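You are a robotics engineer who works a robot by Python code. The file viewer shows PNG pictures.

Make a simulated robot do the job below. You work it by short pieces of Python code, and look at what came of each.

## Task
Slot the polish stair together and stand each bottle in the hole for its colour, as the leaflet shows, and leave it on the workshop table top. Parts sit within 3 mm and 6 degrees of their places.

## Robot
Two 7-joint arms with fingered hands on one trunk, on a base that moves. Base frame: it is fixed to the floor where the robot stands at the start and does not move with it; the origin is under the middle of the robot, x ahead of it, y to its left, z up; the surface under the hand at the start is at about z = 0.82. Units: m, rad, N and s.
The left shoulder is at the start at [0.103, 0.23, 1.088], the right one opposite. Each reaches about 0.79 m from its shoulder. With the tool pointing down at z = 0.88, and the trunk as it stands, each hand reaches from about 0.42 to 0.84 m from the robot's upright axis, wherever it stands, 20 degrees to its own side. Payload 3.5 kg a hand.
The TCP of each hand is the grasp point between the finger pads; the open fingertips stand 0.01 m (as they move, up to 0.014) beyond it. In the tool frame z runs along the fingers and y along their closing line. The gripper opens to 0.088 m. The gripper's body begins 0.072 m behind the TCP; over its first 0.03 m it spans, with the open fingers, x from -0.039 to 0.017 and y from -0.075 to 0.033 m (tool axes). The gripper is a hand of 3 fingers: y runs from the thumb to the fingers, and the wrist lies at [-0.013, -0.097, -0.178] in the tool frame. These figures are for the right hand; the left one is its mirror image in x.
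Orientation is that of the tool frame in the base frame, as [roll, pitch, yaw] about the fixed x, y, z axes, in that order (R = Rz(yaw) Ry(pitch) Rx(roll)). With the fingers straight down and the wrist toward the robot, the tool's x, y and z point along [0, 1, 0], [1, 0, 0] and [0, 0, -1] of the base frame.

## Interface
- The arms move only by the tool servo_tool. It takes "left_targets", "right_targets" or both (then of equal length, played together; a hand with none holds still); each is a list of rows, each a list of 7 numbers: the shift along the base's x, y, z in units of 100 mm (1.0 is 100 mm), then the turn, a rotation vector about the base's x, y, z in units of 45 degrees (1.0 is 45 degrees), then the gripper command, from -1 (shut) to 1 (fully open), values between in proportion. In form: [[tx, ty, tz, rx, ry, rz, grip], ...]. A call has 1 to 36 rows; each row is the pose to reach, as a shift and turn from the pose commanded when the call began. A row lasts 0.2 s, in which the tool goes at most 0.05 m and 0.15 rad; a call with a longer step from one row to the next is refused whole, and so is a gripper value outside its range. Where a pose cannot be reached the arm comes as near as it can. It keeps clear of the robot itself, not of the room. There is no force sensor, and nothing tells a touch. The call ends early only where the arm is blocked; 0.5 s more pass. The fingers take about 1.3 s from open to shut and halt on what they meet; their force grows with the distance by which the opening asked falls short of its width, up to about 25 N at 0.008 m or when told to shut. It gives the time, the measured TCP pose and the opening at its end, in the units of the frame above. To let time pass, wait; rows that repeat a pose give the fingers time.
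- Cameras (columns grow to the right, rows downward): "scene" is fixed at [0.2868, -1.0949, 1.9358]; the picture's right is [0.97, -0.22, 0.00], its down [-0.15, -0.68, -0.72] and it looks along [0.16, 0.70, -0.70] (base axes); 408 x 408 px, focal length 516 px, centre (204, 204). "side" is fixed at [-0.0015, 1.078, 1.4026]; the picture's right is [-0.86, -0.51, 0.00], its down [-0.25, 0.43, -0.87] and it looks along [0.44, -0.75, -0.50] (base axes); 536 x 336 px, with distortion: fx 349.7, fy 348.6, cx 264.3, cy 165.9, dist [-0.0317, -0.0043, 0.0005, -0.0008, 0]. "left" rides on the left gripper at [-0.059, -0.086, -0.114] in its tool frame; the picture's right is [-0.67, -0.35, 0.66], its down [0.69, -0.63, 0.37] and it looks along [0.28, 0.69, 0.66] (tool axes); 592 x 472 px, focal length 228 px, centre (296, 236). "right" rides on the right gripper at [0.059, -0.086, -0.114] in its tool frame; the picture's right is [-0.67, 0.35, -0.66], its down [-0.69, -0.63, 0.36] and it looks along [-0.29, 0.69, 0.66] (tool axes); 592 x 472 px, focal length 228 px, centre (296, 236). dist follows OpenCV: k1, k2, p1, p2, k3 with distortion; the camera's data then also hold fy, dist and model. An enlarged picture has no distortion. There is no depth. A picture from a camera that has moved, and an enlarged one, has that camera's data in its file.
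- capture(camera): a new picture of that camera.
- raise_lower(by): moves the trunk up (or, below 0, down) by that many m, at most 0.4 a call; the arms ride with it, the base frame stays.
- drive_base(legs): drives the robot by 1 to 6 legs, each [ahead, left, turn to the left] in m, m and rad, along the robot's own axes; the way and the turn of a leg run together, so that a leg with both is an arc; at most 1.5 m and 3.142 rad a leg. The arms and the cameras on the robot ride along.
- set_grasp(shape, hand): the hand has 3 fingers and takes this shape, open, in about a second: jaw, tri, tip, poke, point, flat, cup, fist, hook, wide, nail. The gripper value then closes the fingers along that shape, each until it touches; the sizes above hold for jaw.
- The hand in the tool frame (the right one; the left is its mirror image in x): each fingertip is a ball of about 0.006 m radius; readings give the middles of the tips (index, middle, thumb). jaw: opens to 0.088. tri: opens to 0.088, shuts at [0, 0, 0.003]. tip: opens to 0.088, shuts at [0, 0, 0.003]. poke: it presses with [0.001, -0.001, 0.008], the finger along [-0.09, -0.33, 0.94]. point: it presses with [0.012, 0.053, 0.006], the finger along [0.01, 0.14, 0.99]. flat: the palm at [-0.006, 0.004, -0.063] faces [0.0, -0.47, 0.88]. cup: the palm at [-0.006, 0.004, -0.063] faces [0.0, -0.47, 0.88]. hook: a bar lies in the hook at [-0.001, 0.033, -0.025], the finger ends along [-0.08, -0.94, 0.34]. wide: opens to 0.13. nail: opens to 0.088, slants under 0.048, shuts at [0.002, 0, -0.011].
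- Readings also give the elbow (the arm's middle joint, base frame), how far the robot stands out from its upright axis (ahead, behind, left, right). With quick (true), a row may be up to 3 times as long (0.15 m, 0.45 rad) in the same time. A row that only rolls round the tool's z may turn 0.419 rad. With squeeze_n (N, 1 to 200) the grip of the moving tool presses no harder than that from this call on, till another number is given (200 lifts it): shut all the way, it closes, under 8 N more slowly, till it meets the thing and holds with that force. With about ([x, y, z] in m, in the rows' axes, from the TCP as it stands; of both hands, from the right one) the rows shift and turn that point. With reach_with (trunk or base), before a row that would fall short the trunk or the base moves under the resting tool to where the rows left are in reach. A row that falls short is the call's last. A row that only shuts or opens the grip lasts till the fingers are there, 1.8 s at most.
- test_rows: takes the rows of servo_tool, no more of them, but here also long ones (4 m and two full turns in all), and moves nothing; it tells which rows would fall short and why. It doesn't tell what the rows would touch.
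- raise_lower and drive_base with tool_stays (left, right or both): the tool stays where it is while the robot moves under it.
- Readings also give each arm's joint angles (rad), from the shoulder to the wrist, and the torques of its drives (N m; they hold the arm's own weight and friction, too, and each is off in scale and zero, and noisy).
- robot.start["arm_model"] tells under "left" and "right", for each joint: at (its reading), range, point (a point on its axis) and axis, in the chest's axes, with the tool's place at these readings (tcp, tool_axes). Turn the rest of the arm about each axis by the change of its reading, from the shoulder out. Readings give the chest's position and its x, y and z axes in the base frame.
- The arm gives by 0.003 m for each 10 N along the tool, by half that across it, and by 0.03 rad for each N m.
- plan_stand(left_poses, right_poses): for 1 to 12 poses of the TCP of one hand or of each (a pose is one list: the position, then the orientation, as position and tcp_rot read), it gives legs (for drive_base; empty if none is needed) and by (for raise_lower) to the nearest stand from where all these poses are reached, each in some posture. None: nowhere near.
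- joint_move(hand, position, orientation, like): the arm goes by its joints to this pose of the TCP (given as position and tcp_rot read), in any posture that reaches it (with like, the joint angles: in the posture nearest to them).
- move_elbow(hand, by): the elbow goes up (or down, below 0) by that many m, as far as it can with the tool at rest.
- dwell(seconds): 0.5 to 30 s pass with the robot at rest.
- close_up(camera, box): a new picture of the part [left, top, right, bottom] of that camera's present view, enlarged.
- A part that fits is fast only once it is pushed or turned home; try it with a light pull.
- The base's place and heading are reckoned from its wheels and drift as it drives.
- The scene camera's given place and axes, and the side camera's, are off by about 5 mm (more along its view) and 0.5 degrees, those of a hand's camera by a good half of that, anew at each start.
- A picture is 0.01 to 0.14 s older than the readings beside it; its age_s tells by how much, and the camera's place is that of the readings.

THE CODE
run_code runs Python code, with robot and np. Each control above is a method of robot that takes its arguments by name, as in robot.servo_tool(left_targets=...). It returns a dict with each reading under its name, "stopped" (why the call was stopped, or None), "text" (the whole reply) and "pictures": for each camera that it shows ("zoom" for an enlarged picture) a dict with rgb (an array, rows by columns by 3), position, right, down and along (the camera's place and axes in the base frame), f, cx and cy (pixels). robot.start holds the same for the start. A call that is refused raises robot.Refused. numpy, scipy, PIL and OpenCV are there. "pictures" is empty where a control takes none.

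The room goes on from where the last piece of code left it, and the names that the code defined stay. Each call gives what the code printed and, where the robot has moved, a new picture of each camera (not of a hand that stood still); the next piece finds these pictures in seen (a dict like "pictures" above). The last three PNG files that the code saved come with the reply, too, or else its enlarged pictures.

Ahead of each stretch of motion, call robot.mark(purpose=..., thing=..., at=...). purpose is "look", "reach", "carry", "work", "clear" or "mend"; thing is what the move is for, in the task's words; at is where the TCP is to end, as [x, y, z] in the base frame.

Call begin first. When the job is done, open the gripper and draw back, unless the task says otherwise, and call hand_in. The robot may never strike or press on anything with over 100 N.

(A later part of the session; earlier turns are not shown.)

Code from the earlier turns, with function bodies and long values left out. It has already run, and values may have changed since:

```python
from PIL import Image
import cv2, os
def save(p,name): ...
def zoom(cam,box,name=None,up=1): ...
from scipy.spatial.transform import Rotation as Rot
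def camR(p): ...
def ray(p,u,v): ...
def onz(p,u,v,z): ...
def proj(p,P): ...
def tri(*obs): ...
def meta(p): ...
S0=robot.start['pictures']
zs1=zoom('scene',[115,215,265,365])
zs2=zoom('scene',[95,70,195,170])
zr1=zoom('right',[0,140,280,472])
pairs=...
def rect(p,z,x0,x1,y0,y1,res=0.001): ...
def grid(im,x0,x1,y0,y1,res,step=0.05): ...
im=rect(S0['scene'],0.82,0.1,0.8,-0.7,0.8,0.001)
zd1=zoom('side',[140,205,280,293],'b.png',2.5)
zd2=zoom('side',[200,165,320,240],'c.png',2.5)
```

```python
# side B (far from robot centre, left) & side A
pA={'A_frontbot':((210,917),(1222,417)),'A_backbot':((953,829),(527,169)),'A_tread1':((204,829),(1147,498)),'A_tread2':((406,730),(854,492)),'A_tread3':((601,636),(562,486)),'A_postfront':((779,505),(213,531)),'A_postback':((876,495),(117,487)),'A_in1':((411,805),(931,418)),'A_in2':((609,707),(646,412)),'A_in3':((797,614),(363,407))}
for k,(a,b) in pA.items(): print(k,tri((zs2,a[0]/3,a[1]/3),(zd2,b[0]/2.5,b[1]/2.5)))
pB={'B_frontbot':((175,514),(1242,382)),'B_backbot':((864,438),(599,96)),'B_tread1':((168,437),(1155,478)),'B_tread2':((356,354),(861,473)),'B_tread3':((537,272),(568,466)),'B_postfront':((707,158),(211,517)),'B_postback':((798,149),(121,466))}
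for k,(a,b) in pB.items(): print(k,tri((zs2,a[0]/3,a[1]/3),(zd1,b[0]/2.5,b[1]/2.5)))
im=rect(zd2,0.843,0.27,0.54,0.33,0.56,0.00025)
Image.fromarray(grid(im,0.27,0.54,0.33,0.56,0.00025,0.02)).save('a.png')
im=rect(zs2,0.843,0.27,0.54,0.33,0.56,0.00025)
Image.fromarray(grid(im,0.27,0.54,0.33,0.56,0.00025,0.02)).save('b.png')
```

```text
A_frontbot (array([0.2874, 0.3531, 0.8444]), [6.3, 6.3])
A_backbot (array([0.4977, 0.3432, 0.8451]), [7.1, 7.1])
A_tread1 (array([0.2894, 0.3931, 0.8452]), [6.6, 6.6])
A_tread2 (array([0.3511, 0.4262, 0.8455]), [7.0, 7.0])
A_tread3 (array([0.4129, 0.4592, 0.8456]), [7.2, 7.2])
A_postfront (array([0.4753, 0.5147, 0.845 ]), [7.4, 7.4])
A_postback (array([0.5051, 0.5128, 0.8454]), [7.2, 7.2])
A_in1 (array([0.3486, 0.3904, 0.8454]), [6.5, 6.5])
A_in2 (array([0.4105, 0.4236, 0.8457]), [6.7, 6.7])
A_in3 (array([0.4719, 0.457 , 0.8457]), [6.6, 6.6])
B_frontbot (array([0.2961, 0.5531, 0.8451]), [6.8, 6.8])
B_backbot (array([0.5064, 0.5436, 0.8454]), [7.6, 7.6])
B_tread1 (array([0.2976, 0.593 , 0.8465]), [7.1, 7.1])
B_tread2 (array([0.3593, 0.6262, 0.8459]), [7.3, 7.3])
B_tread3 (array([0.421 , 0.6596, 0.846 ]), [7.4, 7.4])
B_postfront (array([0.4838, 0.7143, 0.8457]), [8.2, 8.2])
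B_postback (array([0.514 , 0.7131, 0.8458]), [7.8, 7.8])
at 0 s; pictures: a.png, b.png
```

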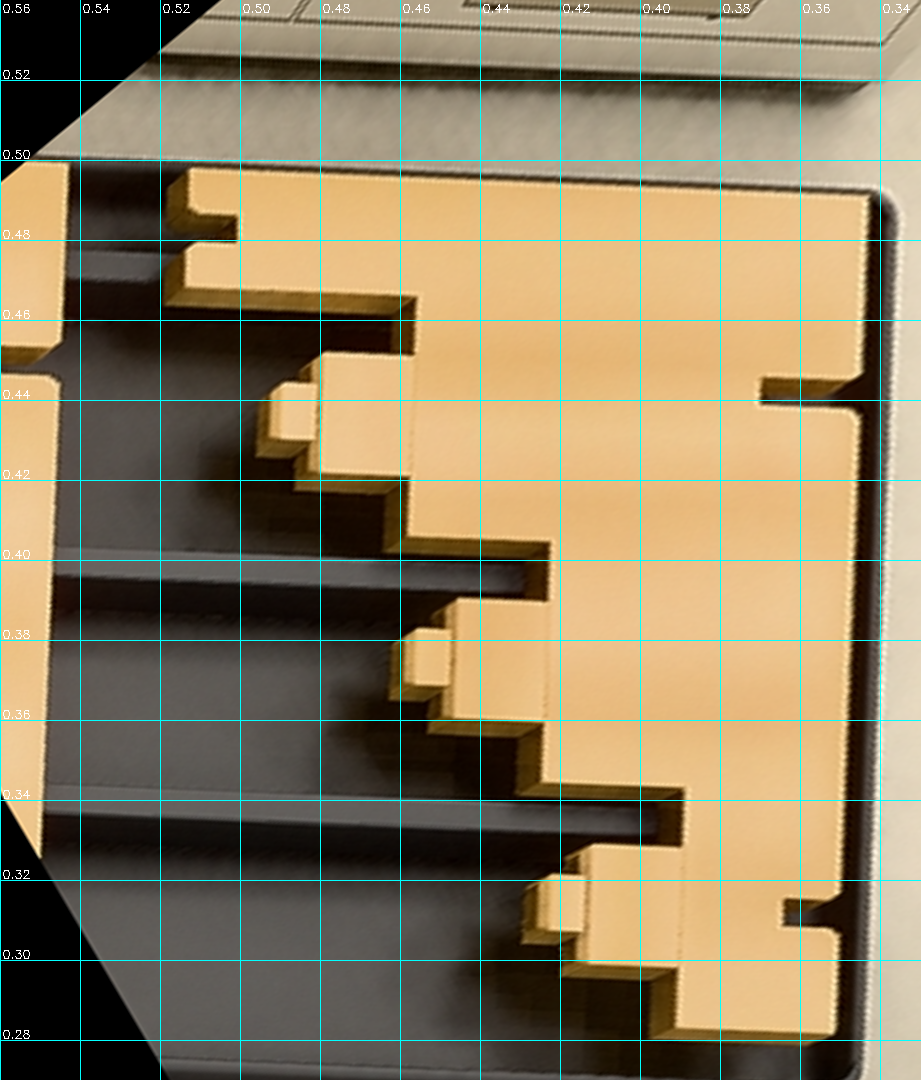

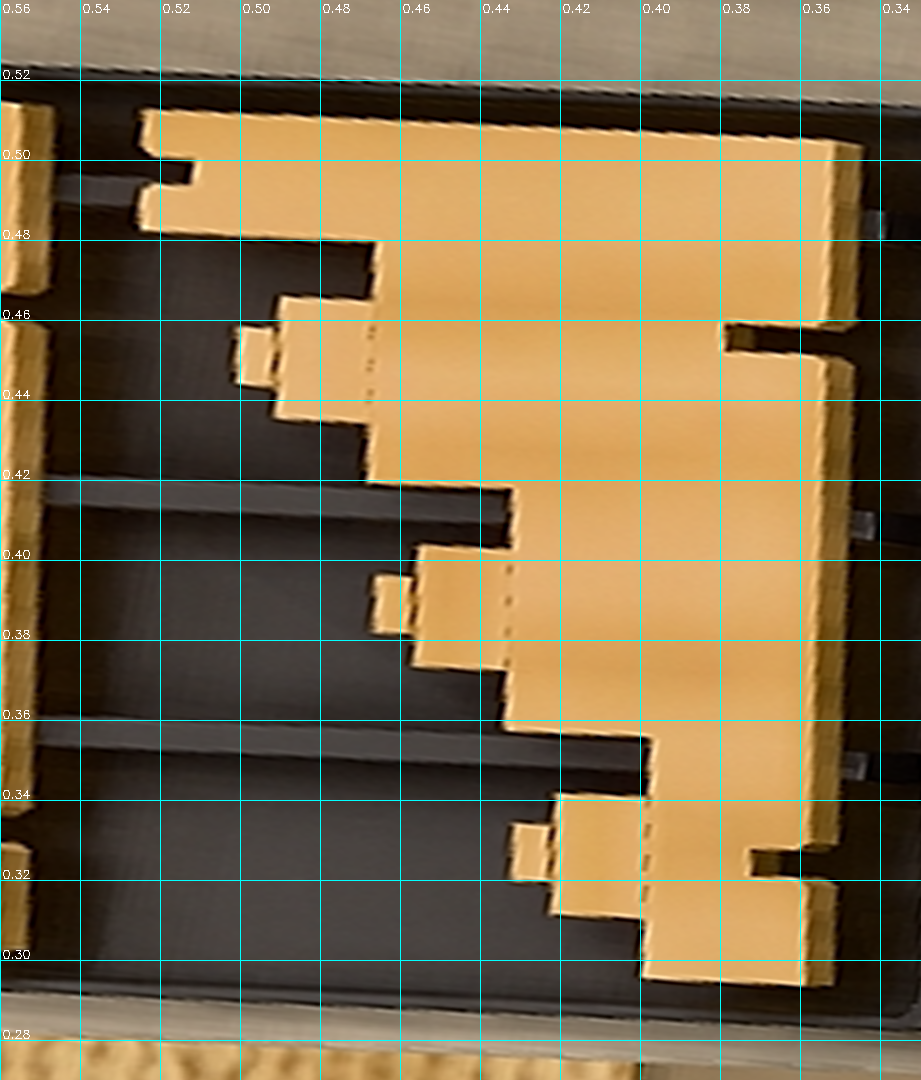

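```python
AM=robot.start['arm_model']
def rv(v): return Rot.from_rotvec(v).as_matrix()
def eul(R): return Rot.from_matrix(R).as_euler('xyz')
def Reul(e): return Rot.from_euler('xyz',e).as_matrix()
def rod(a,t):
    K=np.array([[0,-a[2],a[1]],[a[2],0,-a[0]],[-a[1],a[0],0]]);return np.eye(3)+np.sin(t)*K+(1-np.cos(t))*K@K
AMn={h:{k:np.array(v,float) for k,v in AM[h].items()} for h in AM}
for h in AMn: AMn[h]['axis']/=np.linalg.norm(AMn[h]['axis'],axis=1)[:,None]
def fk(h,q,chest,full=False):
    m=AMn[h];R=np.eye(3);t=np.zeros(3);pts=[];axs=[]
    for i in range(7):
        pts.append(R@m['point'][i]+t);axs.append(R@m['axis'][i])
        Ri=rod(m['axis'][i],q[i]-m['at'][i]);t=R@(m['point'][i]-Ri@m['point'][i])+t;R=R@Ri
    cp,cR=chest
    P=cR@(R@m['tcp']+t)+cp;RR=cR@R@m['tool_axes'].T
    if full: return P,RR,np.array(pts)@cR.T+cp,np.array(axs)@cR.T
    return P,RR
def chest_of(r): return np.array(r['chest position']),np.array(r['chest axes']).T
ST=robot.start
for h in ('left','right'):
    P,R,pts,axs=fk(h,ST[h+'_joint angles'],chest_of(ST),True);print(h,P,eul(R),ST[h+'_position']);print(pts)
z=zoom('side',[170,245,260,301],'a.png',2.5)
z=zoom('scene',[150,180,230,260],'b.png',3)
z=zoom('side',[225,95,345,170],'c.png',2.5)
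```

```text
left [0.5204 0.0038 1.1453] [ 3.1383 -0.0003  1.5697] [0.5253, 0.0027, 1.1425]
[[0.0816 0.1727 1.0586]
 [0.1026 0.2298 1.0875]
 [0.1705 0.2549 1.1414]
 [0.3362 0.2855 1.2713]
 [0.3789 0.2044 1.2996]
 [0.4229 0.0165 1.3228]
 [0.4561 0.0165 1.279 ]]
right [ 0.4066 -0.3816  1.1453] [ 3.1385 -0.0016  1.5706] [0.4103, -0.3832, 1.1419]
[[ 0.0816 -0.1734  1.0586]
 [ 0.0993 -0.2383  1.0624]
 [ 0.071  -0.3006  1.1213]
 [ 0.0316 -0.4471  1.2706]
 [ 0.122  -0.4429  1.3022]
 [ 0.3092 -0.3946  1.3227]
 [ 0.3424 -0.3945  1.279 ]]
at 0 s; pictures: a.png, b.png, c.png
```

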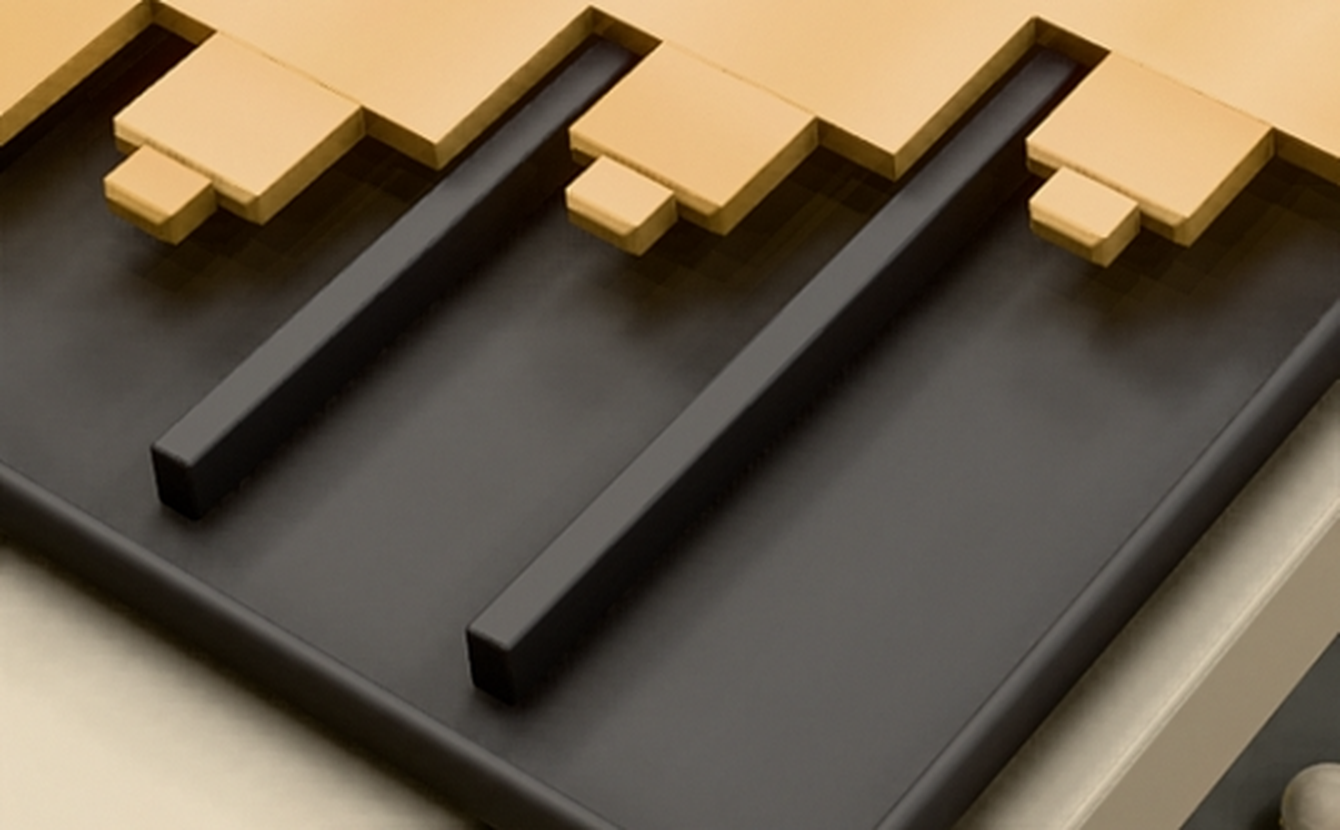

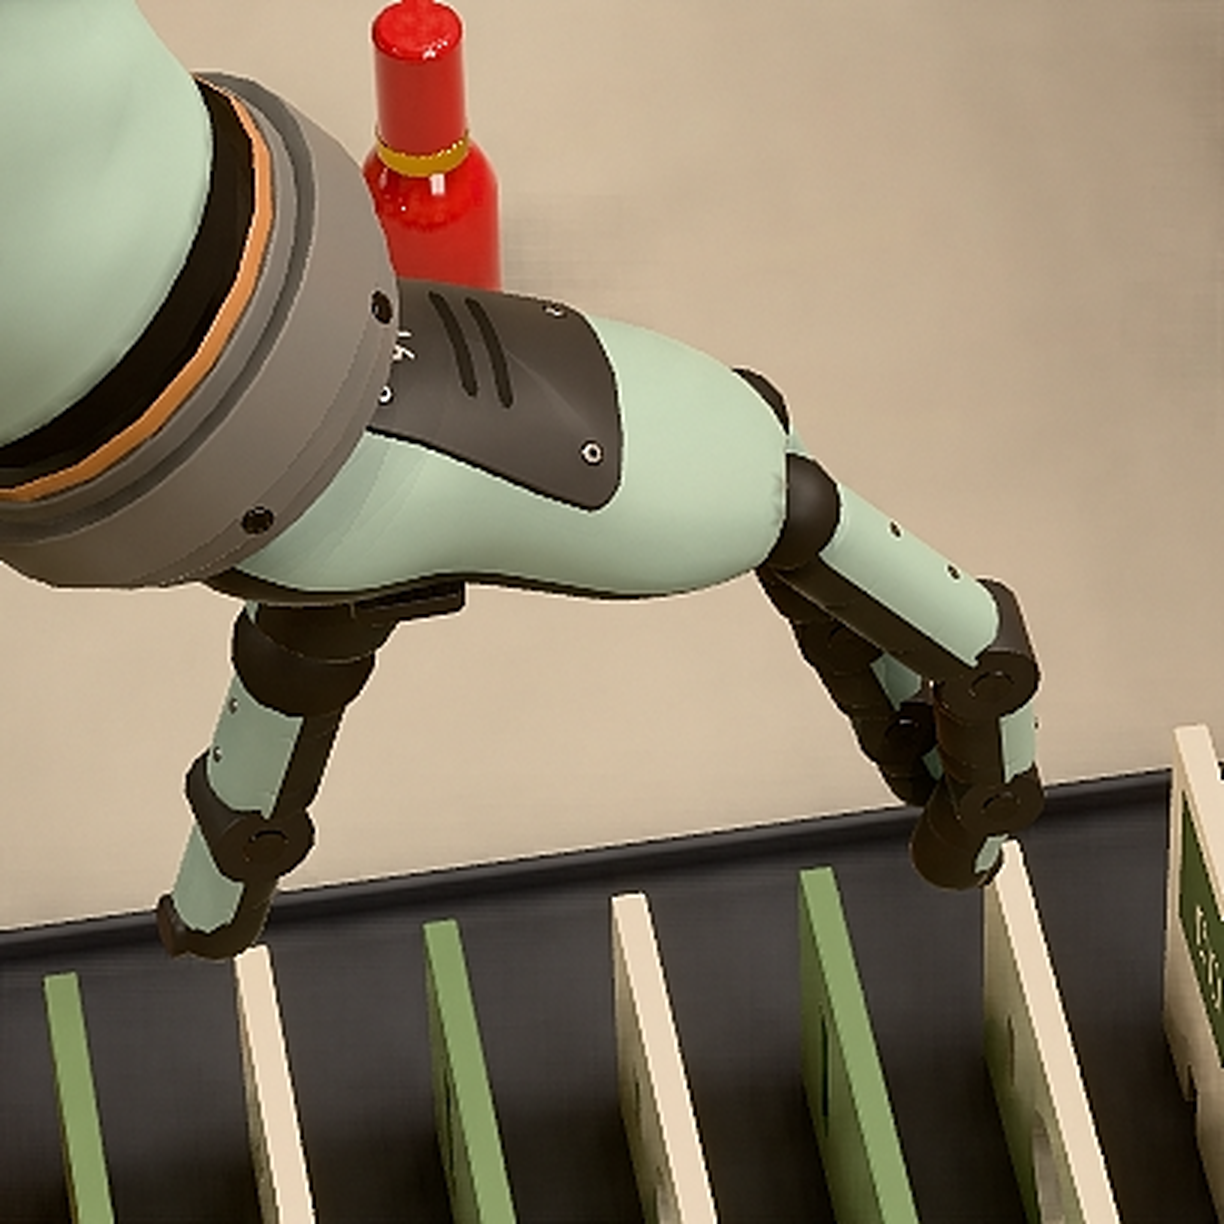

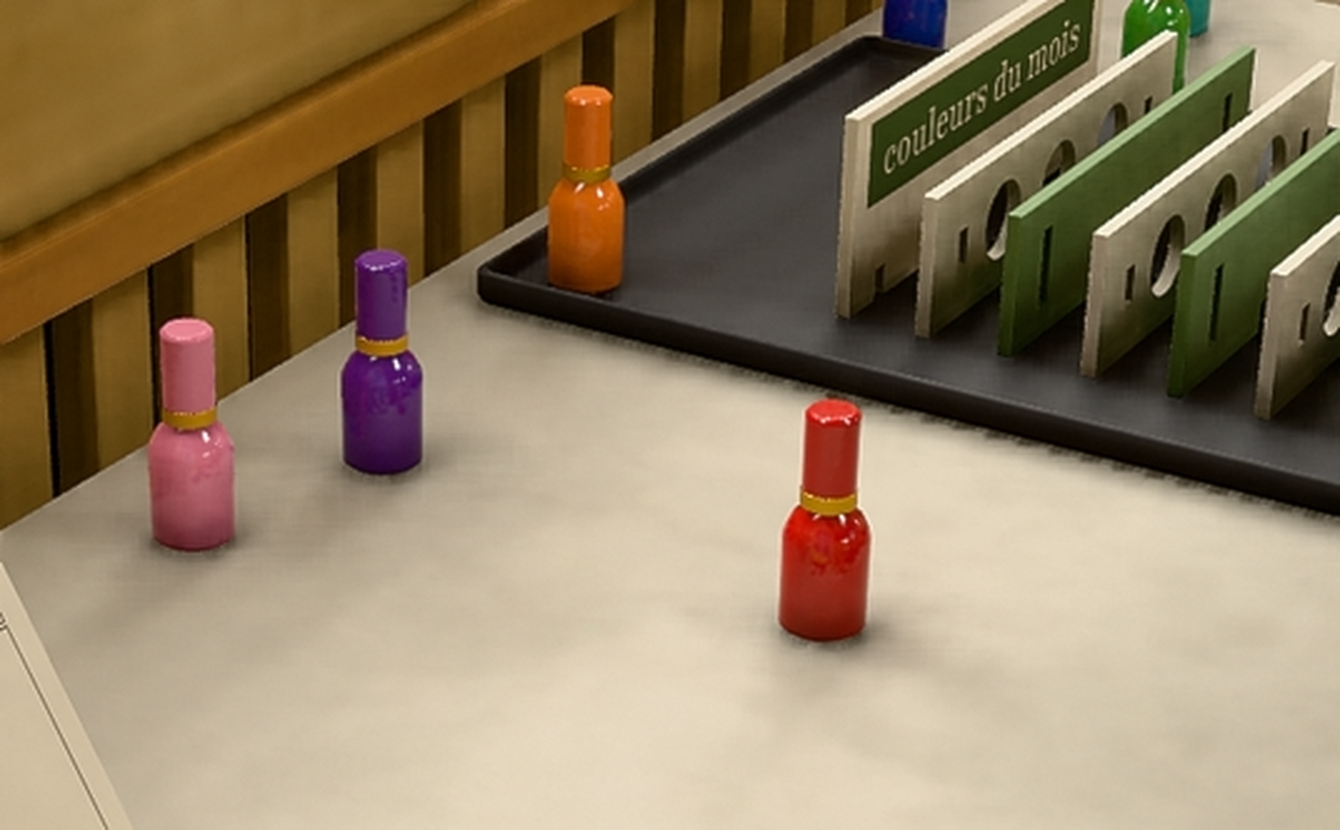

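```python
CH0=chest_of(ST)
def ik(h,P,R,chest,q0,iters=60,margin=0.08,wn=0.1):
    m=AMn[h];lo=m['range'][:,0]+margin;hi=m['range'][:,1]-margin;q=np.clip(np.array(q0,float),lo,hi)
    for it in range(iters):
        p,r,pts,axs=fk(h,q,chest,True)
        e=np.r_[P-p,0.3*Rot.from_matrix(R@r.T).as_rotvec()]
        if np.linalg.norm(e)<2e-4: break
        J=np.vstack([np.cross(axs,p-pts).T,0.3*axs.T])
        act=np.ones(7,bool)
        for k in range(3):
            Ja=J*act
            dq=Ja.T@np.linalg.solve(Ja@Ja.T+2e-4*np.eye(6),e)
            bad=((q<=lo+1e-6)&(dq<0))|((q>=hi-1e-6)&(dq>0))
            if not bad.any(): break
            act&=~bad
        s=np.abs(dq).max()
        if s>0.3: dq*=0.3/s
        q=np.clip(q+dq,lo,hi)
    p,r,pts,axs=fk(h,q,chest,True)
    e=np.r_[P-p,0.3*Rot.from_matrix(R@r.T).as_rotvec()]
    return q,np.linalg.norm(e),pts
def Rzy(z,y):
    z=np.array(z,float);z/=np.linalg.norm(z);y=np.array(y,float);y-=z*(y@z);y/=np.linalg.norm(y);return np.stack([np.cross(y,z),y,z],1)
DOWN=Rzy([0,0,-1],[1,0,0])
def chest_at(bx,by,th=0,dz=0):
    Rz=rv([0,0,th]);return Rz@CH0[0]+np.array([bx,by,dz]),Rz@CH0[1]
def follow(h,q,poses,chest,n=8):
    out=[]
    P0,R0=fk(h,q,chest)
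    for P,R in poses:
        w=Rot.from_matrix(R@R0.T).as_rotvec();worst=0
        for s in np.linspace(0,1,n+1)[1:]:
            q,e,pts=ik(h,P0+(np.array(P)-P0)*s,rv(w*s)@R0,chest,q,25);worst=max(worst,e)
        out.append((q.copy(),e,worst,pts));P0,R0=np.array(P,float),R
    return out
qR=ST['right_joint angles'];qL=ST['left_joint angles']
import time
t=time.time()
for bx in (-0.1,-0.2,-0.28):
  for by in (0,0.1,0.2):
    ch=chest_at(bx,by);s='%.2f %.2f R:'%(bx,by)
    for P in [(0.284,-0.265,0.84),(0.52,-0.27,0.87),(0.56,-0.27,0.89),(0.46,0.2,0.86),(0.33,0.2,0.84)]:
        o=follow('right',qR,[(P,DOWN)],ch,4);s+=' %3d'%(o[-1][1]*1000)
    s+=' L:'
    for P in [(0.443,0.47,0.841),(0.452,0.67,0.841)]:
        o=follow('left',qL,[(P,DOWN)],ch,4);s+=' %3d'%(o[-1][1]*1000)
    print(s)
print(time.time()-t)
```

```text
-0.10 0.00 R:  24  26  49 424 377 L:   0   0
-0.10 0.10 R:   5   0  21 251 225 L:   0   0
-0.10 0.20 R:   0   0  20 170 143 L:   0   0
-0.20 0.00 R:   0 103 130 367 427 L:   0  51
-0.20 0.10 R:   0  79 108 289 247 L:   0   0
-0.20 0.20 R:   0  77 106 216 166 L:   0   0
-0.28 0.00 R:   4 169 197 403 353 L:   0 115
-0.28 0.10 R:   0 149 179 329 274 L:   0  53
-0.28 0.20 R:   0 147 177 261 197 L:   0   0
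5.297314405441284
at 0 s; pictures: none, as the robot has not moved
```

```python
rng=np.random.default_rng(0)
def iks(h,P,R,chest,n=12):
    m=AMn[h];sol=[];best=9
    for k in range(n):
        q0=rng.uniform(m['range'][:,0],m['range'][:,1]);q,e,pts=ik(h,np.array(P,float),R,chest,q0,50)
        best=min(best,e)
        if e<1e-3: sol.append((q,pts[3]))
    return sol,best
def pose(P,R): return [float(x) for x in P]+[float(x) for x in eul(R)]
HOR=Rzy([1,0,0],[0,0,-1]); SID=Rzy([0,1,0],[1,0,0])
def ps(**k):
    try:
        r=robot.plan_stand(**k);return r['text']
    except robot.Refused as e: return 'REF '+str(e)
print(ps(right_poses=[pose((0.284,-0.265,0.84),DOWN),pose((0.318,-0.265,0.86),DOWN),pose((0.46,0.2,0.86),DOWN),pose((0.33,0.2,0.84),DOWN)]))
print(ps(right_poses=[pose((0.353,-0.265,0.87),DOWN),pose((0.52,-0.27,0.87),DOWN),pose((0.31,0.2,0.863),HOR),pose((0.43,0.2,0.96),HOR)]))
print(ps(left_poses=[pose((0.443,0.47,0.841),DOWN),pose((0.452,0.67,0.841),DOWN),pose((0.45,0.282,0.944),SID),pose((0.45,0.118,0.944),SID)]))
print(ps(left_poses=[pose((0.284,-0.265,0.84),DOWN),pose((0.318,-0.265,0.86),DOWN),pose((0.46,0.2,0.86),DOWN),pose((0.33,0.2,0.84),DOWN)]))
for h,P,R in [('right',(0.52,-0.27,0.87),DOWN),('right',(0.46,0.0,0.86),DOWN),('right',(0.5,0.0,0.9),HOR),('left',(0.55,0.2,0.944),SID),('left',(0.55,0.1,0.944),SID)]:
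    s,b=iks(h,P,R,CH0,20);print(h,P,b)
    for q,e in s[:8]: print('   ',q.round(2),e.round(2))
```

```text
legs: [[-0.075, 0.15, 0.0]]
by: 0.0
legs: [[-0.075, 0.075, 0.0]]
by: 0.0
code10:18: UserWarning: Gimbal lock detected. Setting third angle to zero since it is not possible to uniquely determine all angles.
  print(ps(left_poses=[pose((0.443,0.47,0.841),DOWN),pose((0.452,0.67,0.841),DOWN),pose((0.45,0.282,0.944),SID),pose((0.45,0.118,0.944),SID)]))
legs: [[-0.075, 0.075, 0.0]]
by: -0.1
legs: [[-0.075, -0.075, 0.0]]
by: 0.0
right (0.52, -0.27, 0.87) 1.0483009527406812e-06
    [ 2.4  -0.26  2.47  2.16 -0.57 -1.26 -1.28] [ 0.32 -0.04  1.16]
    [ 2.41 -0.24  2.49  2.16 -0.58 -1.24 -1.3 ] [ 0.32 -0.04  1.17]
    [ 0.88  1.3  -0.55  2.16 -2.7   1.61 -2.62] [ 0.24 -0.5   1.01]
    [ 1.09  1.44 -0.84  2.17 -2.58  1.42 -2.44] [ 0.24 -0.51  1.06]
    [-0.66  2.49  0.62  2.04 -2.24  0.67 -1.8 ] [ 0.25 -0.43  1.22]
    [-0.66  2.49  0.62  2.05  1.25 -0.67  1.69] [ 0.25 -0.43  1.22]
    [ 2.18  1.47 -2.18  2.17 -2.44  0.92 -1.93] [ 0.26 -0.47  1.19]
    [ 0.69  0.42  0.15  2.15  1.36 -2.52  1.25] [ 0.25 -0.34  0.82]
right (0.46, 0.0, 0.86) 1.6888527500342906e-06
    [ 2.8   0.16 -2.48  2.08 -2.14  0.52 -0.67] [ 0.27 -0.09  1.3 ]
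    [ 0.76 -0.22 -0.44  2.06  0.79 -2.75  1.63] [ 0.23 -0.14  0.81]
    [ 0.72 -0.31 -0.4   2.06  0.59 -2.63  1.43] [ 0.22 -0.12  0.81]
    [ 1.2   0.4  -0.87  2.09  1.6  -2.7   2.48] [ 0.36 -0.27  0.91]
right (0.5, 0.0, 0.9) 1.2605651543322663e-06
    [ 2.27  0.4  -2.    2.11 -2.78  1.63  1.96] [ 0.38 -0.18  1.2 ]
    [ 1.61  0.5  -1.42  2.12  2.78  2.31  1.02] [ 0.4  -0.26  1.02]
    [ 0.52 -0.32 -0.6   2.08  1.77  2.02 -0.27] [ 0.17 -0.12  0.79]
    [ 2.63  0.16 -2.28  2.1   1.27 -1.17 -0.07] [ 0.31 -0.1   1.26]
    [ 2.4   0.33 -2.11  2.11 -2.67  1.47  2.13] [ 0.36 -0.15  1.23]
    [ 2.39  0.34 -2.1   2.11 -2.68  1.49  2.11] [ 0.36 -0.16  1.23]
    [ 2.05  0.48 -1.81  2.12  1.35 -1.88 -0.28] [ 0.4  -0.22  1.15]
    [ 0.52 -0.31 -0.6   2.08  1.77  2.03 -0.27] [ 0.17 -0.12  0.79]
left (0.55, 0.2, 0.944) 2.4126246184504514e-06
    [ 0.75 -0.2  -0.26  1.7   1.07  1.77  1.95] [0.24 0.15 0.81]
    [ 0.77 -0.16 -0.29  1.71 -0.92 -1.83 -0.06] [0.24 0.16 0.81]
    [ 0.84  0.03 -0.45  1.71 -0.59 -2.13  0.13] [0.27 0.2  0.82]
    [ 2.18  0.44 -2.22  1.73  2.16 -2.68  2.17] [0.39 0.2  1.17]
    [ 0.83  0.02 -0.44  1.71 -0.61 -2.11  0.12] [0.27 0.2  0.82]
    [ 0.73 -0.31 -0.16  1.7   1.03  1.6   2.03] [0.22 0.12 0.81]
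    [ 0.78 -0.11 -0.33  1.71 -0.84 -1.9  -0.02] [0.25 0.17 0.81]
    [ 1.02  0.31 -0.74  1.72  0.93  2.78  1.46] [0.33 0.26 0.86]
left (0.55, 0.1, 0.944) 1.5480834550509938e-06
    [ 0.92 -0.32 -0.36  1.4   0.86  2.03  1.96] [0.26 0.1  0.84]
    [ 0.99 -0.18 -0.51  1.41 -0.58 -2.29  0.34] [0.29 0.13 0.85]
    [ 0.91 -0.32 -0.36  1.4  -0.93 -2.02  0.17] [0.26 0.1  0.84]
    [ 2.41 -0.05 -2.48  1.41 -2.33  2.11 -2.86] [0.33 0.06 1.18]
    [ 0.91 -0.32 -0.36  1.4  -0.93 -2.02  0.17] [0.26 0.1  0.84]
    [ 0.98 -0.19 -0.5   1.41 -0.62 -2.26  0.32] [0.28 0.13 0.85]
    [ 1.12  0.   -0.74  1.41  0.79  2.78  1.5 ] [0.33 0.17 0.87]
at 0 s; pictures: scene, side
```

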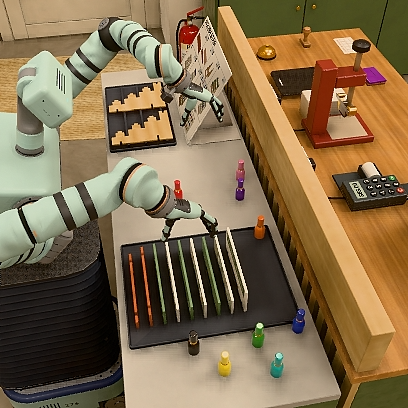

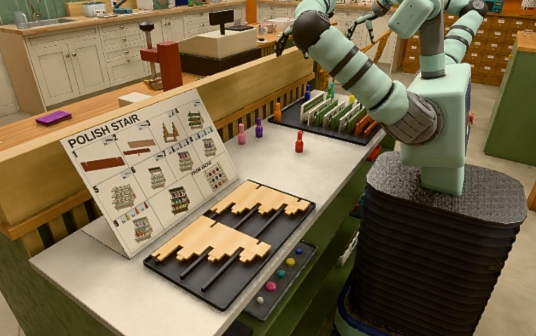

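```python
import warnings; warnings.filterwarnings('ignore')
CUR=dict(ST)
def cur(h): return np.array(CUR[h+'_position']),Reul(CUR[h+'_tcp_rot'])
def rows_of(h,poses,g=1.0,off=(0,0,0),base=None):
    P0,R0=base if base is not None else cur(h)
    out=[]
    for p in poses:
        P,R=p[0],p[1];gg=p[2] if len(p)>2 else g
        out.append([float(x) for x in np.r_[(np.array(P,float)-np.array(off)-P0)*10,Rot.from_matrix(R@R0.T).as_rotvec()/(np.pi/4),gg]])
    return out
def test(h,poses,off=(0,0,0)):
    try: return robot.test_rows(**{h+'_targets':rows_of(h,poses,off=off)})
    except robot.Refused as e: return {'text':'REF '+str(e)}
off=(-0.12,0.1,0)
r=test('right',[((0.318,-0.265,0.95),DOWN),((0.318,-0.265,0.86),DOWN),((0.318,-0.265,0.96),DOWN),((0.46,0.2,0.98),DOWN),((0.46,0.2,0.86),DOWN),((0.46,0.2,0.98),DOWN),((0.284,-0.265,0.95),DOWN),((0.284,-0.265,0.84),DOWN),((0.284,-0.265,0.95),DOWN),((0.33,0.2,0.95),DOWN),((0.33,0.2,0.84),DOWN)],off)
print(r)
```

```text
{'stopped': None, 'text': 'right hand would fall short: row 4, 5, 6, 7, 10, 11 (row 4: the arm would meet the other arm; short by 0.133 m and 0.0 rad; another posture of the arm reaches the last pose; with reach_with the robot looks for a place from which the rows are in reach)\nright fingertips at the last pose, as now bent (base frame): [[0.498, 0.106, 0.84], [0.499, 0.092, 0.839], [0.399, 0.101, 0.841]]', 'right hand would fall short': 'row 4, 5, 6, 7, 10, 11 (row 4: the arm would meet the other arm; short by 0.133 m and 0.0 rad; another posture of the arm reaches the last pose; with reach_with the robot looks for a place from which the rows are in reach)', 'right fingertips at the last pose, as now bent (base frame)': [[0.498, 0.106, 0.84], [0.499, 0.092, 0.839], [0.399, 0.101, 0.841]], 'pictures': {}}
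at 0 s; pictures: scene, side
```

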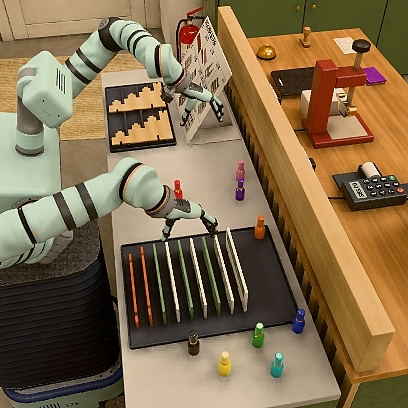

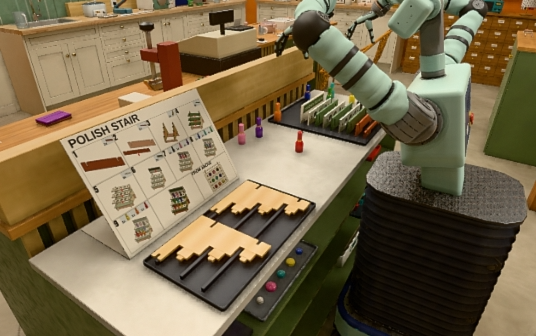

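```python
def test2(L,R,off=(0,0,0)):
    n=max(len(L),len(R));L=list(L)+[L[-1]]*(n-len(L));R=list(R)+[R[-1]]*(n-len(R))
    try:
        r=robot.test_rows(left_targets=rows_of('left',L,off=off),right_targets=rows_of('right',R,off=off))
        return '\n'.join(l for l in r['text'].split('\n') if 'fingertips' not in l)
    except robot.Refused as e: return 'REF '+str(e)
HX=np.array([0.602,0,-0.799])
def rollpath(P0,P1,sg,n=4,R0=None):
    ax=np.array([1,0,-1])/np.sqrt(2)
    return [(np.array(P0)+(np.array(P1)-np.array(P0))*s,rv(ax*sg*np.pi*s)@DOWN) for s in np.linspace(0,1,n+1)[1:]]
for off in [(-0.12,0.1,0),(-0.08,0.08,0),(-0.18,0.12,0)]:
    Lp=[((0.45,0.55,1.1),DOWN)]
    print(off,'rails',test2(Lp,[((0.318,-0.265,0.95),DOWN),((0.318,-0.265,0.86),DOWN),((0.318,-0.265,0.96),DOWN),((0.46,0.2,0.98),DOWN),((0.46,0.2,0.86),DOWN),((0.46,0.2,0.98),DOWN),((0.284,-0.265,0.95),DOWN),((0.284,-0.265,0.84),DOWN),((0.284,-0.265,0.95),DOWN),((0.33,0.2,0.95),DOWN),((0.33,0.2,0.84),DOWN)],off))
    for sg in (1,-1):
        print(off,'shelf',sg,test2(Lp,[((0.353,-0.265,0.95),DOWN),((0.353,-0.265,0.87),DOWN),((0.52,-0.27,0.87),DOWN),((0.45,-0.265,1.0),DOWN)]+rollpath((0.45,-0.265,1.0),(0.4,0.2,1.05),sg)+[((0.43,0.2,0.96),HOR),((0.37,0.2,0.90),HOR),((0.31,0.2,0.863),HOR),((0.28,0.2,0.863),HOR)],off))
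```

```text
(-0.12, 0.1, 0) rails right hand would fall short: row 10, 11 (row 10: joint 2 at its end (1 is at the shoulder); short by 0.222 m and 0.0 rad; another posture of the arm reaches the last pose; with reach_with the robot looks for a place from which the rows are in reach)
(-0.12, 0.1, 0) shelf 1 right hand would fall short: row 6, 7, 8, 9, 10, 11, 12 (row 6: joint 2, 7 at its end (1 is at the shoulder); short by 0.02 m and 0.14 rad; another posture of the arm reaches the last pose; with reach_with the robot looks for a place from which the rows are in reach)
(-0.12, 0.1, 0) shelf -1 right hand would fall short: row 8, 9, 10, 11, 12 (row 8: joint 1, 7 at its end (1 is at the shoulder); short by 0.041 m and 1.937 rad; another posture of the arm reaches the last pose; with reach_with the robot looks for a place from which the rows are in reach)
(-0.08, 0.08, 0) rails right hand would fall short: row 7, 8, 9, 10, 11 (row 7: joint 3, 4 at its end (1 is at the shoulder); short by 0.168 m and 0.0 rad; another posture of the arm reaches the last pose; with reach_with the robot looks for a place from which the rows are in reach)
(-0.08, 0.08, 0) shelf 1 right hand would fall short: row 6, 7, 8, 9, 10, 11, 12 (row 6: joint 7 at its end (1 is at the shoulder); short by 0.046 m and 0.314 rad; another posture of the arm reaches the last pose; with reach_with the robot looks for a place from which the rows are in reach)
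(-0.08, 0.08, 0) shelf -1 right hand would fall short: row 8, 9, 10, 11, 12 (row 8: joint 1, 7 at its end (1 is at the shoulder); short by 0.044 m and 2.094 rad; another posture of the arm reaches the last pose; with reach_with the robot looks for a place from which the rows are in reach)
(-0.18, 0.12, 0) rails every row is in reach
(-0.18, 0.12, 0) shelf 1 right hand would fall short: row 6, 7, 8, 9, 10, 11, 12 (row 6: joint 7 at its end (1 is at the shoulder); short by 0.012 m and 0.07 rad; another posture of the arm reaches the last pose; with reach_with the robot looks for a place from which the rows are in reach)
(-0.18, 0.12, 0) shelf -1 right hand would fall short: row 8, 9, 10, 11, 12 (row 8: joint 1, 3, 7 at its end (1 is at the shoulder); short by 0.035 m and 1.693 rad; another posture of the arm reaches the last pose; with reach_with the robot looks for a place from which the rows are in reach)
at 0 s; pictures: scene, side
```

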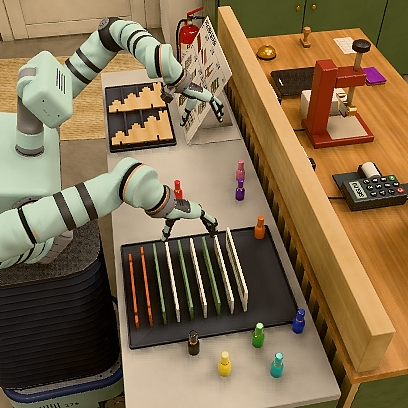

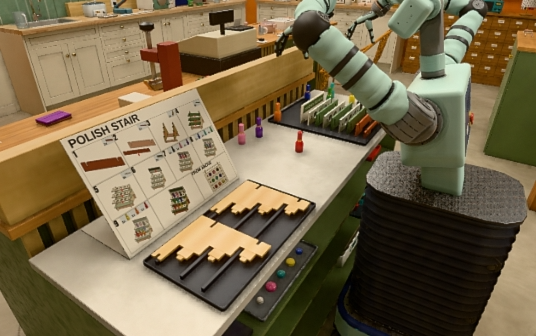

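```python
def lines_meet(ps,ds):
    A=np.zeros((3,3));b=np.zeros(3)
    for p,d in zip(ps,ds):
        M=np.eye(3)-np.outer(d,d);A+=M;b+=M@p
    X=np.linalg.solve(A,b);return X,[np.linalg.norm((np.eye(3)-np.outer(d,d))@(X-p)) for p,d in zip(ps,ds)]
for h in AMn:
    m=AMn[h];m['W'],r1=lines_meet(m['point'][4:],m['axis'][4:]);m['S'],r2=lines_meet(m['point'][1:3],m['axis'][1:3]);print(r1,r2,m['tool_axes']@(m['W']-m['tcp']))
def pk1(a,u,v):
    up=u-a*(a@u);vp=v-a*(a@v);return np.arctan2(a@np.cross(up,vp),up@vp)
def pk2(a1,a2,u,v):
    c=a1@a2;al=(c*(a2@u)-a1@v)/(c*c-1);be=(c*(a1@v)-a2@u)/(c*c-1);n=np.cross(a1,a2)
    g2=(u@u-al*al-be*be-2*al*be*c)/(n@n)
    if g2<0: return []
    out=[]
    for s in (1,-1):
        z=al*a1+be*a2+s*np.sqrt(g2)*n;out.append((pk1(a1,z,v),pk1(a2,u,z)))
    return out
def wrap(x): return (x+np.pi)%(2*np.pi)-np.pi
def allik(h,P,R,chest,step=0.06,margin=0.03):
    m=AMn[h];cp,cR=chest;Pc=cR.T@(np.array(P,float)-cp);G=cR.T@R@m['tool_axes']
    W=Pc+G@(m['W']-m['tcp']);A=m['axis'];pt=m['point'];at=m['at'];lo,hi=m['range'].T;out=[]
    for q1 in np.arange(lo[0]+margin,hi[0]-margin,step):
        R1=rod(A[0],q1-at[0]);W1=R1.T@(W-pt[0])+pt[0];d=np.linalg.norm(W1-m['S'])
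        u=m['W']-pt[3];v=m['S']-pt[3];a=A[3];up=u-a*(a@u);vp=v-a*(a@v);dp2=d*d-(a@(u-v))**2
        cs=(up@up+vp@vp-dp2)/(2*np.linalg.norm(up)*np.linalg.norm(vp))
        if abs(cs)>1: continue
        t0=pk1(a,u,v)
        for t4 in (t0+np.arccos(cs),t0-np.arccos(cs)):
            q4=wrap(at[3]+t4)
            if not lo[3]+margin<q4<hi[3]-margin: continue
            R4=rod(a,t4);W4=R4@u+pt[3]
            for t2,t3 in pk2(A[1],A[2],W4-m['S'],W1-m['S']):
                q2=wrap(at[1]+t2);q3=wrap(at[2]+t3)
                if not(lo[1]+margin<q2<hi[1]-margin and lo[2]+margin<q3<hi[2]-margin): continue
                R3=R1@rod(A[1],t2)@rod(A[2],t3);Rw=(R3@R4).T@G
                el=cR@(R1@(rod(A[1],t2)@rod(A[2],t3)@(pt[3]-m['S'])+m['S']-pt[0])+pt[0])+cp
                for t5,t6 in pk2(A[4],A[5],A[6],Rw@A[6]):
                    R7=(rod(A[4],t5)@rod(A[5],t6)).T@Rw;t7=pk1(A[6],A[5],R7@A[5])
                    q=np.array([q1,q2,q3,q4,wrap(at[4]+t5),wrap(at[5]+t6),wrap(at[6]+t7)])
                    mg=min((q-lo).min(),(hi-q).min())
                    if mg>margin: out.append(np.r_[q,el,mg])
    return np.array(out).reshape(-1,11)
def show(h,P,R,ch,step=0.25):
    s=allik(h,P,R,ch,step);print(h,P,len(s))
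    for fam in (s[s[:,5]<0],s[s[:,5]>0]):
        for r in fam: 
            if r[9]>0.85: print('   ',r[:7].round(2),r[7:10].round(2),r[10].round(2))
ch=chest_at(-0.18,0.12)
show('right',(0.353,-0.265,0.87),DOWN,ch);show('right',(0.52,-0.27,0.87),DOWN,ch);show('right',(0.31,0.2,0.863),HOR,ch);show('right',(0.43,0.2,0.96),HOR,ch)
```

```text
[np.float64(9.077753346139497e-06), np.float64(2.383304365178128e-05), np.float64(2.4556097660924002e-05)] [np.float64(2.6735629789907397e-05), np.float64(2.6735629789941617e-05)] [ 0.0127 -0.0969 -0.1778]
[np.float64(1.93301493202739e-05), np.float64(4.3859161828269435e-05), np.float64(3.2298977643719555e-05)] [np.float64(1.1924236120575772e-05), np.float64(1.1924236120598195e-05)] [-0.0127 -0.0969 -0.1778]
right (0.353, -0.265, 0.87) 37
    [-1.12  2.14  1.09  1.83  1.49 -0.72  1.03] [ 0.01 -0.38  1.16] 0.03
    [-0.87  2.18  0.79  1.84  1.5  -0.63  1.04] [ 0.02 -0.37  1.18] 0.28
    [-0.62  2.28  0.46  1.86  1.51 -0.49  1.06] [ 0.03 -0.35  1.2 ] 0.28
    [ 0.63  1.53 -0.38  1.95  1.48 -1.22  1.02] [ 0.   -0.41  1.05] 0.56
    [ 0.88  1.67 -0.73  1.97  1.47 -1.03  1.04] [ 0.   -0.41  1.09] 0.55
    [ 1.13 -0.05  1.04  1.98  0.72 -2.52  0.15] [ 0.15 -0.07  0.87] 0.34
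    [ 1.13  1.72 -1.04  1.98  1.46 -0.94  1.06] [ 0.01 -0.4   1.12] 0.54
    [ 1.38 -0.15  1.33  1.98  0.33 -2.31 -0.27] [ 0.18 -0.03  0.93] 0.25
    [ 1.38  1.74 -1.33  1.98  1.44 -0.88  1.07] [ 0.01 -0.4   1.13] 0.53
    [ 1.63 -0.17  1.62  1.99  0.01 -2.08 -0.62] [ 0.19 -0.    0.99] 0.23
    [ 1.63  1.74 -1.62  1.99  1.42 -0.83  1.08] [ 0.01 -0.4   1.14] 0.53
    [ 1.88 -0.13  1.91  1.98 -0.27 -1.82 -0.94] [0.2  0.   1.05] 0.28
    [ 1.88  1.73 -1.91  1.98  1.39 -0.77  1.09] [ 0.02 -0.39  1.16] 0.53
    [ 2.13  0.01  2.2   1.97 -0.53 -1.52 -1.25] [ 0.2  -0.01  1.13] 0.37
    [ 2.13  1.71 -2.2   1.97  1.37 -0.7   1.11] [ 0.02 -0.38  1.17] 0.36
    [ 2.38  0.27  2.52  1.96 -0.81 -1.1  -1.62] [ 0.19 -0.06  1.22] 0.05
    [ 2.38  1.64 -2.52  1.96  1.33 -0.6   1.15] [ 0.03 -0.37  1.19] 0.05
    [-1.12  2.14  1.09  1.83 -2.03  0.72 -2.48] [ 0.01 -0.38  1.16] 0.03
    [-0.87  2.18  0.79  1.84 -1.97  0.63 -2.42] [ 0.02 -0.37  1.18] 0.28
    [-0.62  2.28  0.46  1.86 -1.88  0.49 -2.33] [ 0.03 -0.35  1.2 ] 0.28
    [ 0.63  1.53 -0.38  1.95 -2.33  1.22 -2.79] [ 0.   -0.41  1.05] 0.21
    [ 0.88  1.67 -0.73  1.97 -2.22  1.03 -2.65] [ 0.   -0.41  1.09] 0.35
    [ 1.13 -0.05  1.04  1.98  1.86  2.52  1.29] [ 0.15 -0.07  0.87] 0.34
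    [ 1.13  1.72 -1.04  1.98 -2.18  0.94 -2.59] [ 0.01 -0.4   1.12] 0.42
    [ 1.38 -0.15  1.33  1.98  1.77  2.31  1.17] [ 0.18 -0.03  0.93] 0.25
    [ 1.38  1.74 -1.33  1.98 -2.17  0.88 -2.54] [ 0.01 -0.4   1.13] 0.46
    [ 1.63 -0.17  1.62  1.99  1.74  2.08  1.11] [ 0.19 -0.    0.99] 0.23
    [ 1.63  1.74 -1.62  1.99 -2.16  0.83 -2.5 ] [ 0.01 -0.4   1.14] 0.51
    [ 1.88 -0.13  1.91  1.98  1.73  1.82  1.05] [0.2  0.   1.05] 0.28
    [ 1.88  1.73 -1.91  1.98 -2.15  0.77 -2.45] [ 0.02 -0.39  1.16] 0.53
    [2.13 0.01 2.2  1.97 1.73 1.52 1.  ] [ 0.2  -0.01  1.13] 0.37
    [ 2.13  1.71 -2.2   1.97 -2.14  0.7  -2.4 ] [ 0.02 -0.38  1.17] 0.36
    [2.38 0.27 2.52 1.96 1.74 1.1  0.93] [ 0.19 -0.06  1.22] 0.05
    [ 2.38  1.64 -2.52  1.96 -2.11  0.6  -2.3 ] [ 0.03 -0.37  1.19] 0.05
right (0.52, -0.27, 0.87) 12
    [ 1.13  0.51  0.35  1.12  0.85 -1.78  0.35] [ 0.17 -0.22  0.93] 0.92
    [ 1.13  0.93 -0.35  1.12  1.33 -1.46  0.58] [ 0.14 -0.3   0.98] 1.08
    [ 1.38  0.19  1.04  1.13  0.2  -1.77 -0.09] [ 0.2  -0.12  0.95] 0.6
    [ 1.38  1.17 -1.04  1.13  1.63 -1.09  0.62] [ 0.14 -0.33  1.05] 1.1
    [ 1.63  0.11  1.52  1.14 -0.26 -1.57 -0.43] [ 0.22 -0.08  1.01] 0.52
    [ 1.63  1.22 -1.52  1.14  1.81 -0.87  0.58] [ 0.14 -0.32  1.1 ] 1.04
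    [ 1.88  0.16  1.99  1.13 -0.71 -1.29 -0.72] [ 0.23 -0.08  1.08] 0.57
    [ 1.88  1.19 -1.99  1.13  2.05 -0.66  0.48] [ 0.15 -0.3   1.14] 0.57
    [ 1.13  0.93 -0.35  1.12 -2.65  1.46  2.89] [ 0.14 -0.3   0.98] 0.12
    [1.38 0.19 1.04 1.13 2.25 1.77 1.95] [ 0.2  -0.12  0.95] 0.6
    [1.63 0.11 1.52 1.14 1.95 1.57 1.78] [ 0.22 -0.08  1.01] 0.52
    [1.88 0.16 1.99 1.13 1.71 1.29 1.7 ] [ 0.23 -0.08  1.08] 0.57
right (0.31, 0.2, 0.863) 19
    [ 1.13  0.07 -1.1   1.82  0.83 -2.44 -0.87] [ 0.15 -0.06  0.87] 0.42
    [ 1.38  0.17 -1.29  1.83  1.11 -2.42 -0.57] [ 0.19 -0.07  0.93] 0.44
    [ 1.63  0.22 -1.49  1.83  1.27 -2.26 -0.41] [ 0.22 -0.06  1.  ] 0.6
    [ 1.88  0.22 -1.69  1.83  1.35 -2.03 -0.31] [ 0.22 -0.04  1.07] 0.62
    [ 2.13  0.16 -1.89  1.83  1.4  -1.75 -0.24] [ 0.2  -0.    1.14] 0.56
    [ 2.38  0.05 -2.07  1.82  1.43 -1.43 -0.19] [0.16 0.04 1.19] 0.45
    [ 2.63 -0.12 -2.25  1.81  1.46 -1.09 -0.15] [0.1  0.09 1.22] 0.28
    [ 2.88 -0.34 -2.39  1.8   1.47 -0.72 -0.1 ] [0.03 0.14 1.22] 0.06
    [ 1.13  0.07 -1.1   1.82  2.09  2.44  0.39] [ 0.15 -0.06  0.87] 0.42
    [ 1.38  0.17 -1.29  1.83  2.41  2.42  0.72] [ 0.19 -0.07  0.93] 0.44
    [ 1.63  0.22 -1.49  1.83  2.78  2.26  1.11] [ 0.22 -0.06  1.  ] 0.08
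    [ 2.13  0.16 -1.89  1.83 -2.82  1.75  1.82] [ 0.2  -0.    1.14] 0.04
    [ 2.38  0.05 -2.07  1.82 -2.53  1.43  2.13] [0.16 0.04 1.19] 0.33
    [ 2.63 -0.12 -2.25  1.81 -2.27  1.09  2.41] [0.1  0.09 1.22] 0.28
    [ 2.88 -0.34 -2.39  1.8  -2.04  0.72  2.67] [0.03 0.14 1.22] 0.06
right (0.43, 0.2, 0.96) 12
    [ 1.13 -0.3  -0.39  1.51  0.2  -2.01 -1.83] [0.11 0.03 0.88] 0.1
    [ 1.38  0.07 -0.79  1.53  0.81 -2.16 -1.29] [ 0.19 -0.04  0.94] 0.47
    [ 1.63  0.26 -1.11  1.54  1.11 -2.03 -1.03] [ 0.22 -0.07  1.02] 0.66
    [ 1.88  0.35 -1.42  1.54  1.28 -1.81 -0.89] [ 0.23 -0.07  1.09] 0.75
    [ 2.13  0.35 -1.72  1.54  1.39 -1.54 -0.82] [ 0.21 -0.05  1.16] 0.75
    [ 2.38  0.26 -2.02  1.54  1.48 -1.22 -0.77] [ 0.18 -0.01  1.22] 0.54
    [ 2.63  0.08 -2.35  1.53  1.61 -0.83 -0.76] [0.12 0.04 1.25] 0.22
    [ 1.13 -0.3  -0.39  1.51  2.01  2.01 -0.02] [0.11 0.03 0.88] 0.1
    [ 1.38  0.07 -0.79  1.53  2.45  2.16  0.35] [ 0.19 -0.04  0.94] 0.41
    [ 2.13  0.35 -1.72  1.54 -2.66  1.54  1.42] [ 0.21 -0.05  1.16] 0.21
    [ 2.38  0.26 -2.02  1.54 -2.33  1.22  1.7 ] [ 0.18 -0.01  1.22] 0.53
    [ 2.63  0.08 -2.35  1.53 -1.96  0.83  1.94] [0.12 0.04 1.25] 0.22
at 0 s; pictures: none, as the robot has not moved
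```

```python
def best(h,P,R,ch,fam=None,zmin=0.9):
    s=allik(h,P,R,ch,0.06)
    if len(s)==0: return None
    s=s[(s[:,9]>zmin)&(s[:,2]<0.5)]
    if fam is not None: s=s[np.sign(s[:,5])==fam]
    if len(s)==0: return None
    return s[np.argmax(s[:,10])]
def fmt(r): return 'none' if r is None else '%s el %s m %.2f'%(r[:7].round(2),r[7:10].round(2),r[10])
SIDb=Rzy([0,1,0],[-1,0,0])
for b in [(-0.15,0.12),(-0.15,0.05),(-0.2,0.05)]:
    ch=chest_at(*b);print(b)
    for nm,P,R in [('pickA',(0.443,0.47,0.841),DOWN),('pickB',(0.452,0.67,0.841),DOWN),('L',(0.45,0.282,0.944),SID),('R',(0.45,0.118,0.944),SID),('Lhi',(0.45,0.282,1.02),SID),('Rhi',(0.45,0.118,1.02),SID)]:
        for fam in (-1,1): print('  ',nm,fam,fmt(best('left',P,R,ch,fam,0.85)))
```

```text
(-0.15, 0.12)
   pickA -1 [ 0.74  1.05 -0.24  1.75  1.32 -1.58  0.96] el [0.09 0.59 0.94] m 0.77
   pickA 1 [ 1.82  1.48 -1.89  1.78 -2.17  0.73 -2.34] el [0.12 0.6  1.14] m 0.67
   pickB -1 [ 0.8   0.85  0.42  1.16  1.25 -1.72  0.15] el [0.11 0.56 0.92] m 1.12
   pickB 1 [ 1.82  1.51 -2.16  1.17 -0.86  0.53  2.61] el [0.1  0.61 1.14] m 0.39
   L -1 [ 1.1   0.11 -0.61  1.4  -0.17 -2.39  0.51] el [0.18 0.32 0.87] m 0.48
   L 1 [ 1.1   0.11 -0.61  1.4   1.18  2.38  1.85] el [0.18 0.32 0.87] m 0.48
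   R -1 [ 1.82 -0.23 -1.59  0.45  1.29 -2.54  1.29] el [0.19 0.16 1.02] m 0.17
   R 1 [ 1.82 -0.23 -1.59  0.45  2.4   2.54  2.4 ] el [0.19 0.16 1.02] m 0.17
   Lhi -1 [ 1.22  0.13 -0.55  1.47 -0.1  -2.45  0.38] el [0.21 0.32 0.91] m 0.41
   Lhi 1 [ 1.22  0.13 -0.55  1.47  1.14  2.45  1.62] el [0.21 0.32 0.91] m 0.41
   Rhi -1 [ 2.12 -0.13 -1.94  0.66  1.88 -2.57  1.38] el [0.2  0.17 1.1 ] m 0.28
   Rhi 1 [ 1.7  -0.21 -0.81  0.65  1.37  2.67  1.89] el [0.2  0.18 1.02] m 0.19
(-0.15, 0.05)
   pickA -1 [ 0.68  1.17 -0.2   1.62  1.42 -1.41  0.74] el [0.07 0.55 0.96] m 0.90
   pickA 1 [ 1.94  1.53 -2.12  1.64 -1.83  0.53 -2.6 ] el [0.1  0.54 1.16] m 0.40
   pickB -1 [ 1.04  1.35 -0.74  0.75  2.09 -1.08 -0.2 ] el [0.1  0.55 1.04] m 0.71
   pickB 1 [ 1.4   1.44 -1.58  0.76 -0.96  0.86  2.27] el [0.11 0.54 1.08] m 0.72
   L -1 [ 0.98  0.23 -0.52  1.57 -0.27 -2.22  0.33] el [0.17 0.3  0.85] m 0.64
   L 1 [ 0.98  0.23 -0.52  1.57  1.3   2.22  1.89] el [0.17 0.3  0.85] m 0.64
   R -1 [ 2.12  0.02 -2.2   1.03  2.04 -2.45  1.65] el [0.22 0.14 1.11] m 0.37
   R 1 [ 1.28 -0.12 -0.64  1.03  1.1   2.47  1.93] el [0.19 0.17 0.91] m 0.28
   Lhi -1 [ 1.1   0.24 -0.44  1.64 -0.21 -2.27  0.18] el [0.19 0.29 0.88] m 0.59
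   Lhi 1 [ 1.1   0.24 -0.44  1.64  1.28  2.27  1.67] el [0.19 0.29 0.88] m 0.59
   Rhi -1 [ 2.3   0.09 -2.19  1.13  2.1  -2.42  1.55] el [0.21 0.15 1.17] m 0.38
   Rhi 1 [ 1.4  -0.08 -0.6   1.12  1.06  2.56  1.69] el [0.21 0.17 0.94] m 0.30
(-0.2, 0.05)
   pickA -1 [ 0.86  1.03 -0.22  1.37  1.36 -1.45  0.62] el [0.07 0.51 0.95] m 1.14
   pickA 1 [ 1.88  1.37 -2.07  1.39 -1.58  0.52 -2.83] el [0.09 0.51 1.15] m 0.18
   pickB -1 none
   pickB 1 none
   L -1 [ 1.16  0.32 -0.65  1.32 -0.04 -2.23  0.52] el [0.16 0.3  0.9 ] m 0.63
   L 1 [ 1.16  0.32 -0.65  1.32  1.51  2.23  2.07] el [0.16 0.3  0.9 ] m 0.63
   R -1 [ 1.76 -0.   -1.53  0.63  1.12 -2.44  1.2 ] el [0.18 0.16 1.03] m 0.40
   R 1 [ 1.76 -0.   -1.53  0.63  2.38  2.44  2.47] el [0.18 0.16 1.03] m 0.40
   Lhi -1 [ 1.22  0.26 -0.47  1.4  -0.17 -2.17  0.25] el [0.16 0.29 0.92] m 0.66
   Lhi 1 [ 1.22  0.26 -0.47  1.4   1.45  2.17  1.88] el [0.16 0.29 0.92] m 0.66
   Rhi -1 [ 2.06  0.08 -1.9   0.78  1.64 -2.41  1.26] el [0.18 0.16 1.11] m 0.45
   Rhi 1 [ 1.64 -0.01 -0.85  0.77  1.59  2.47  2.04] el [0.18 0.17 1.01] m 0.39
at 0 s; pictures: none, as the robot has not moved
```

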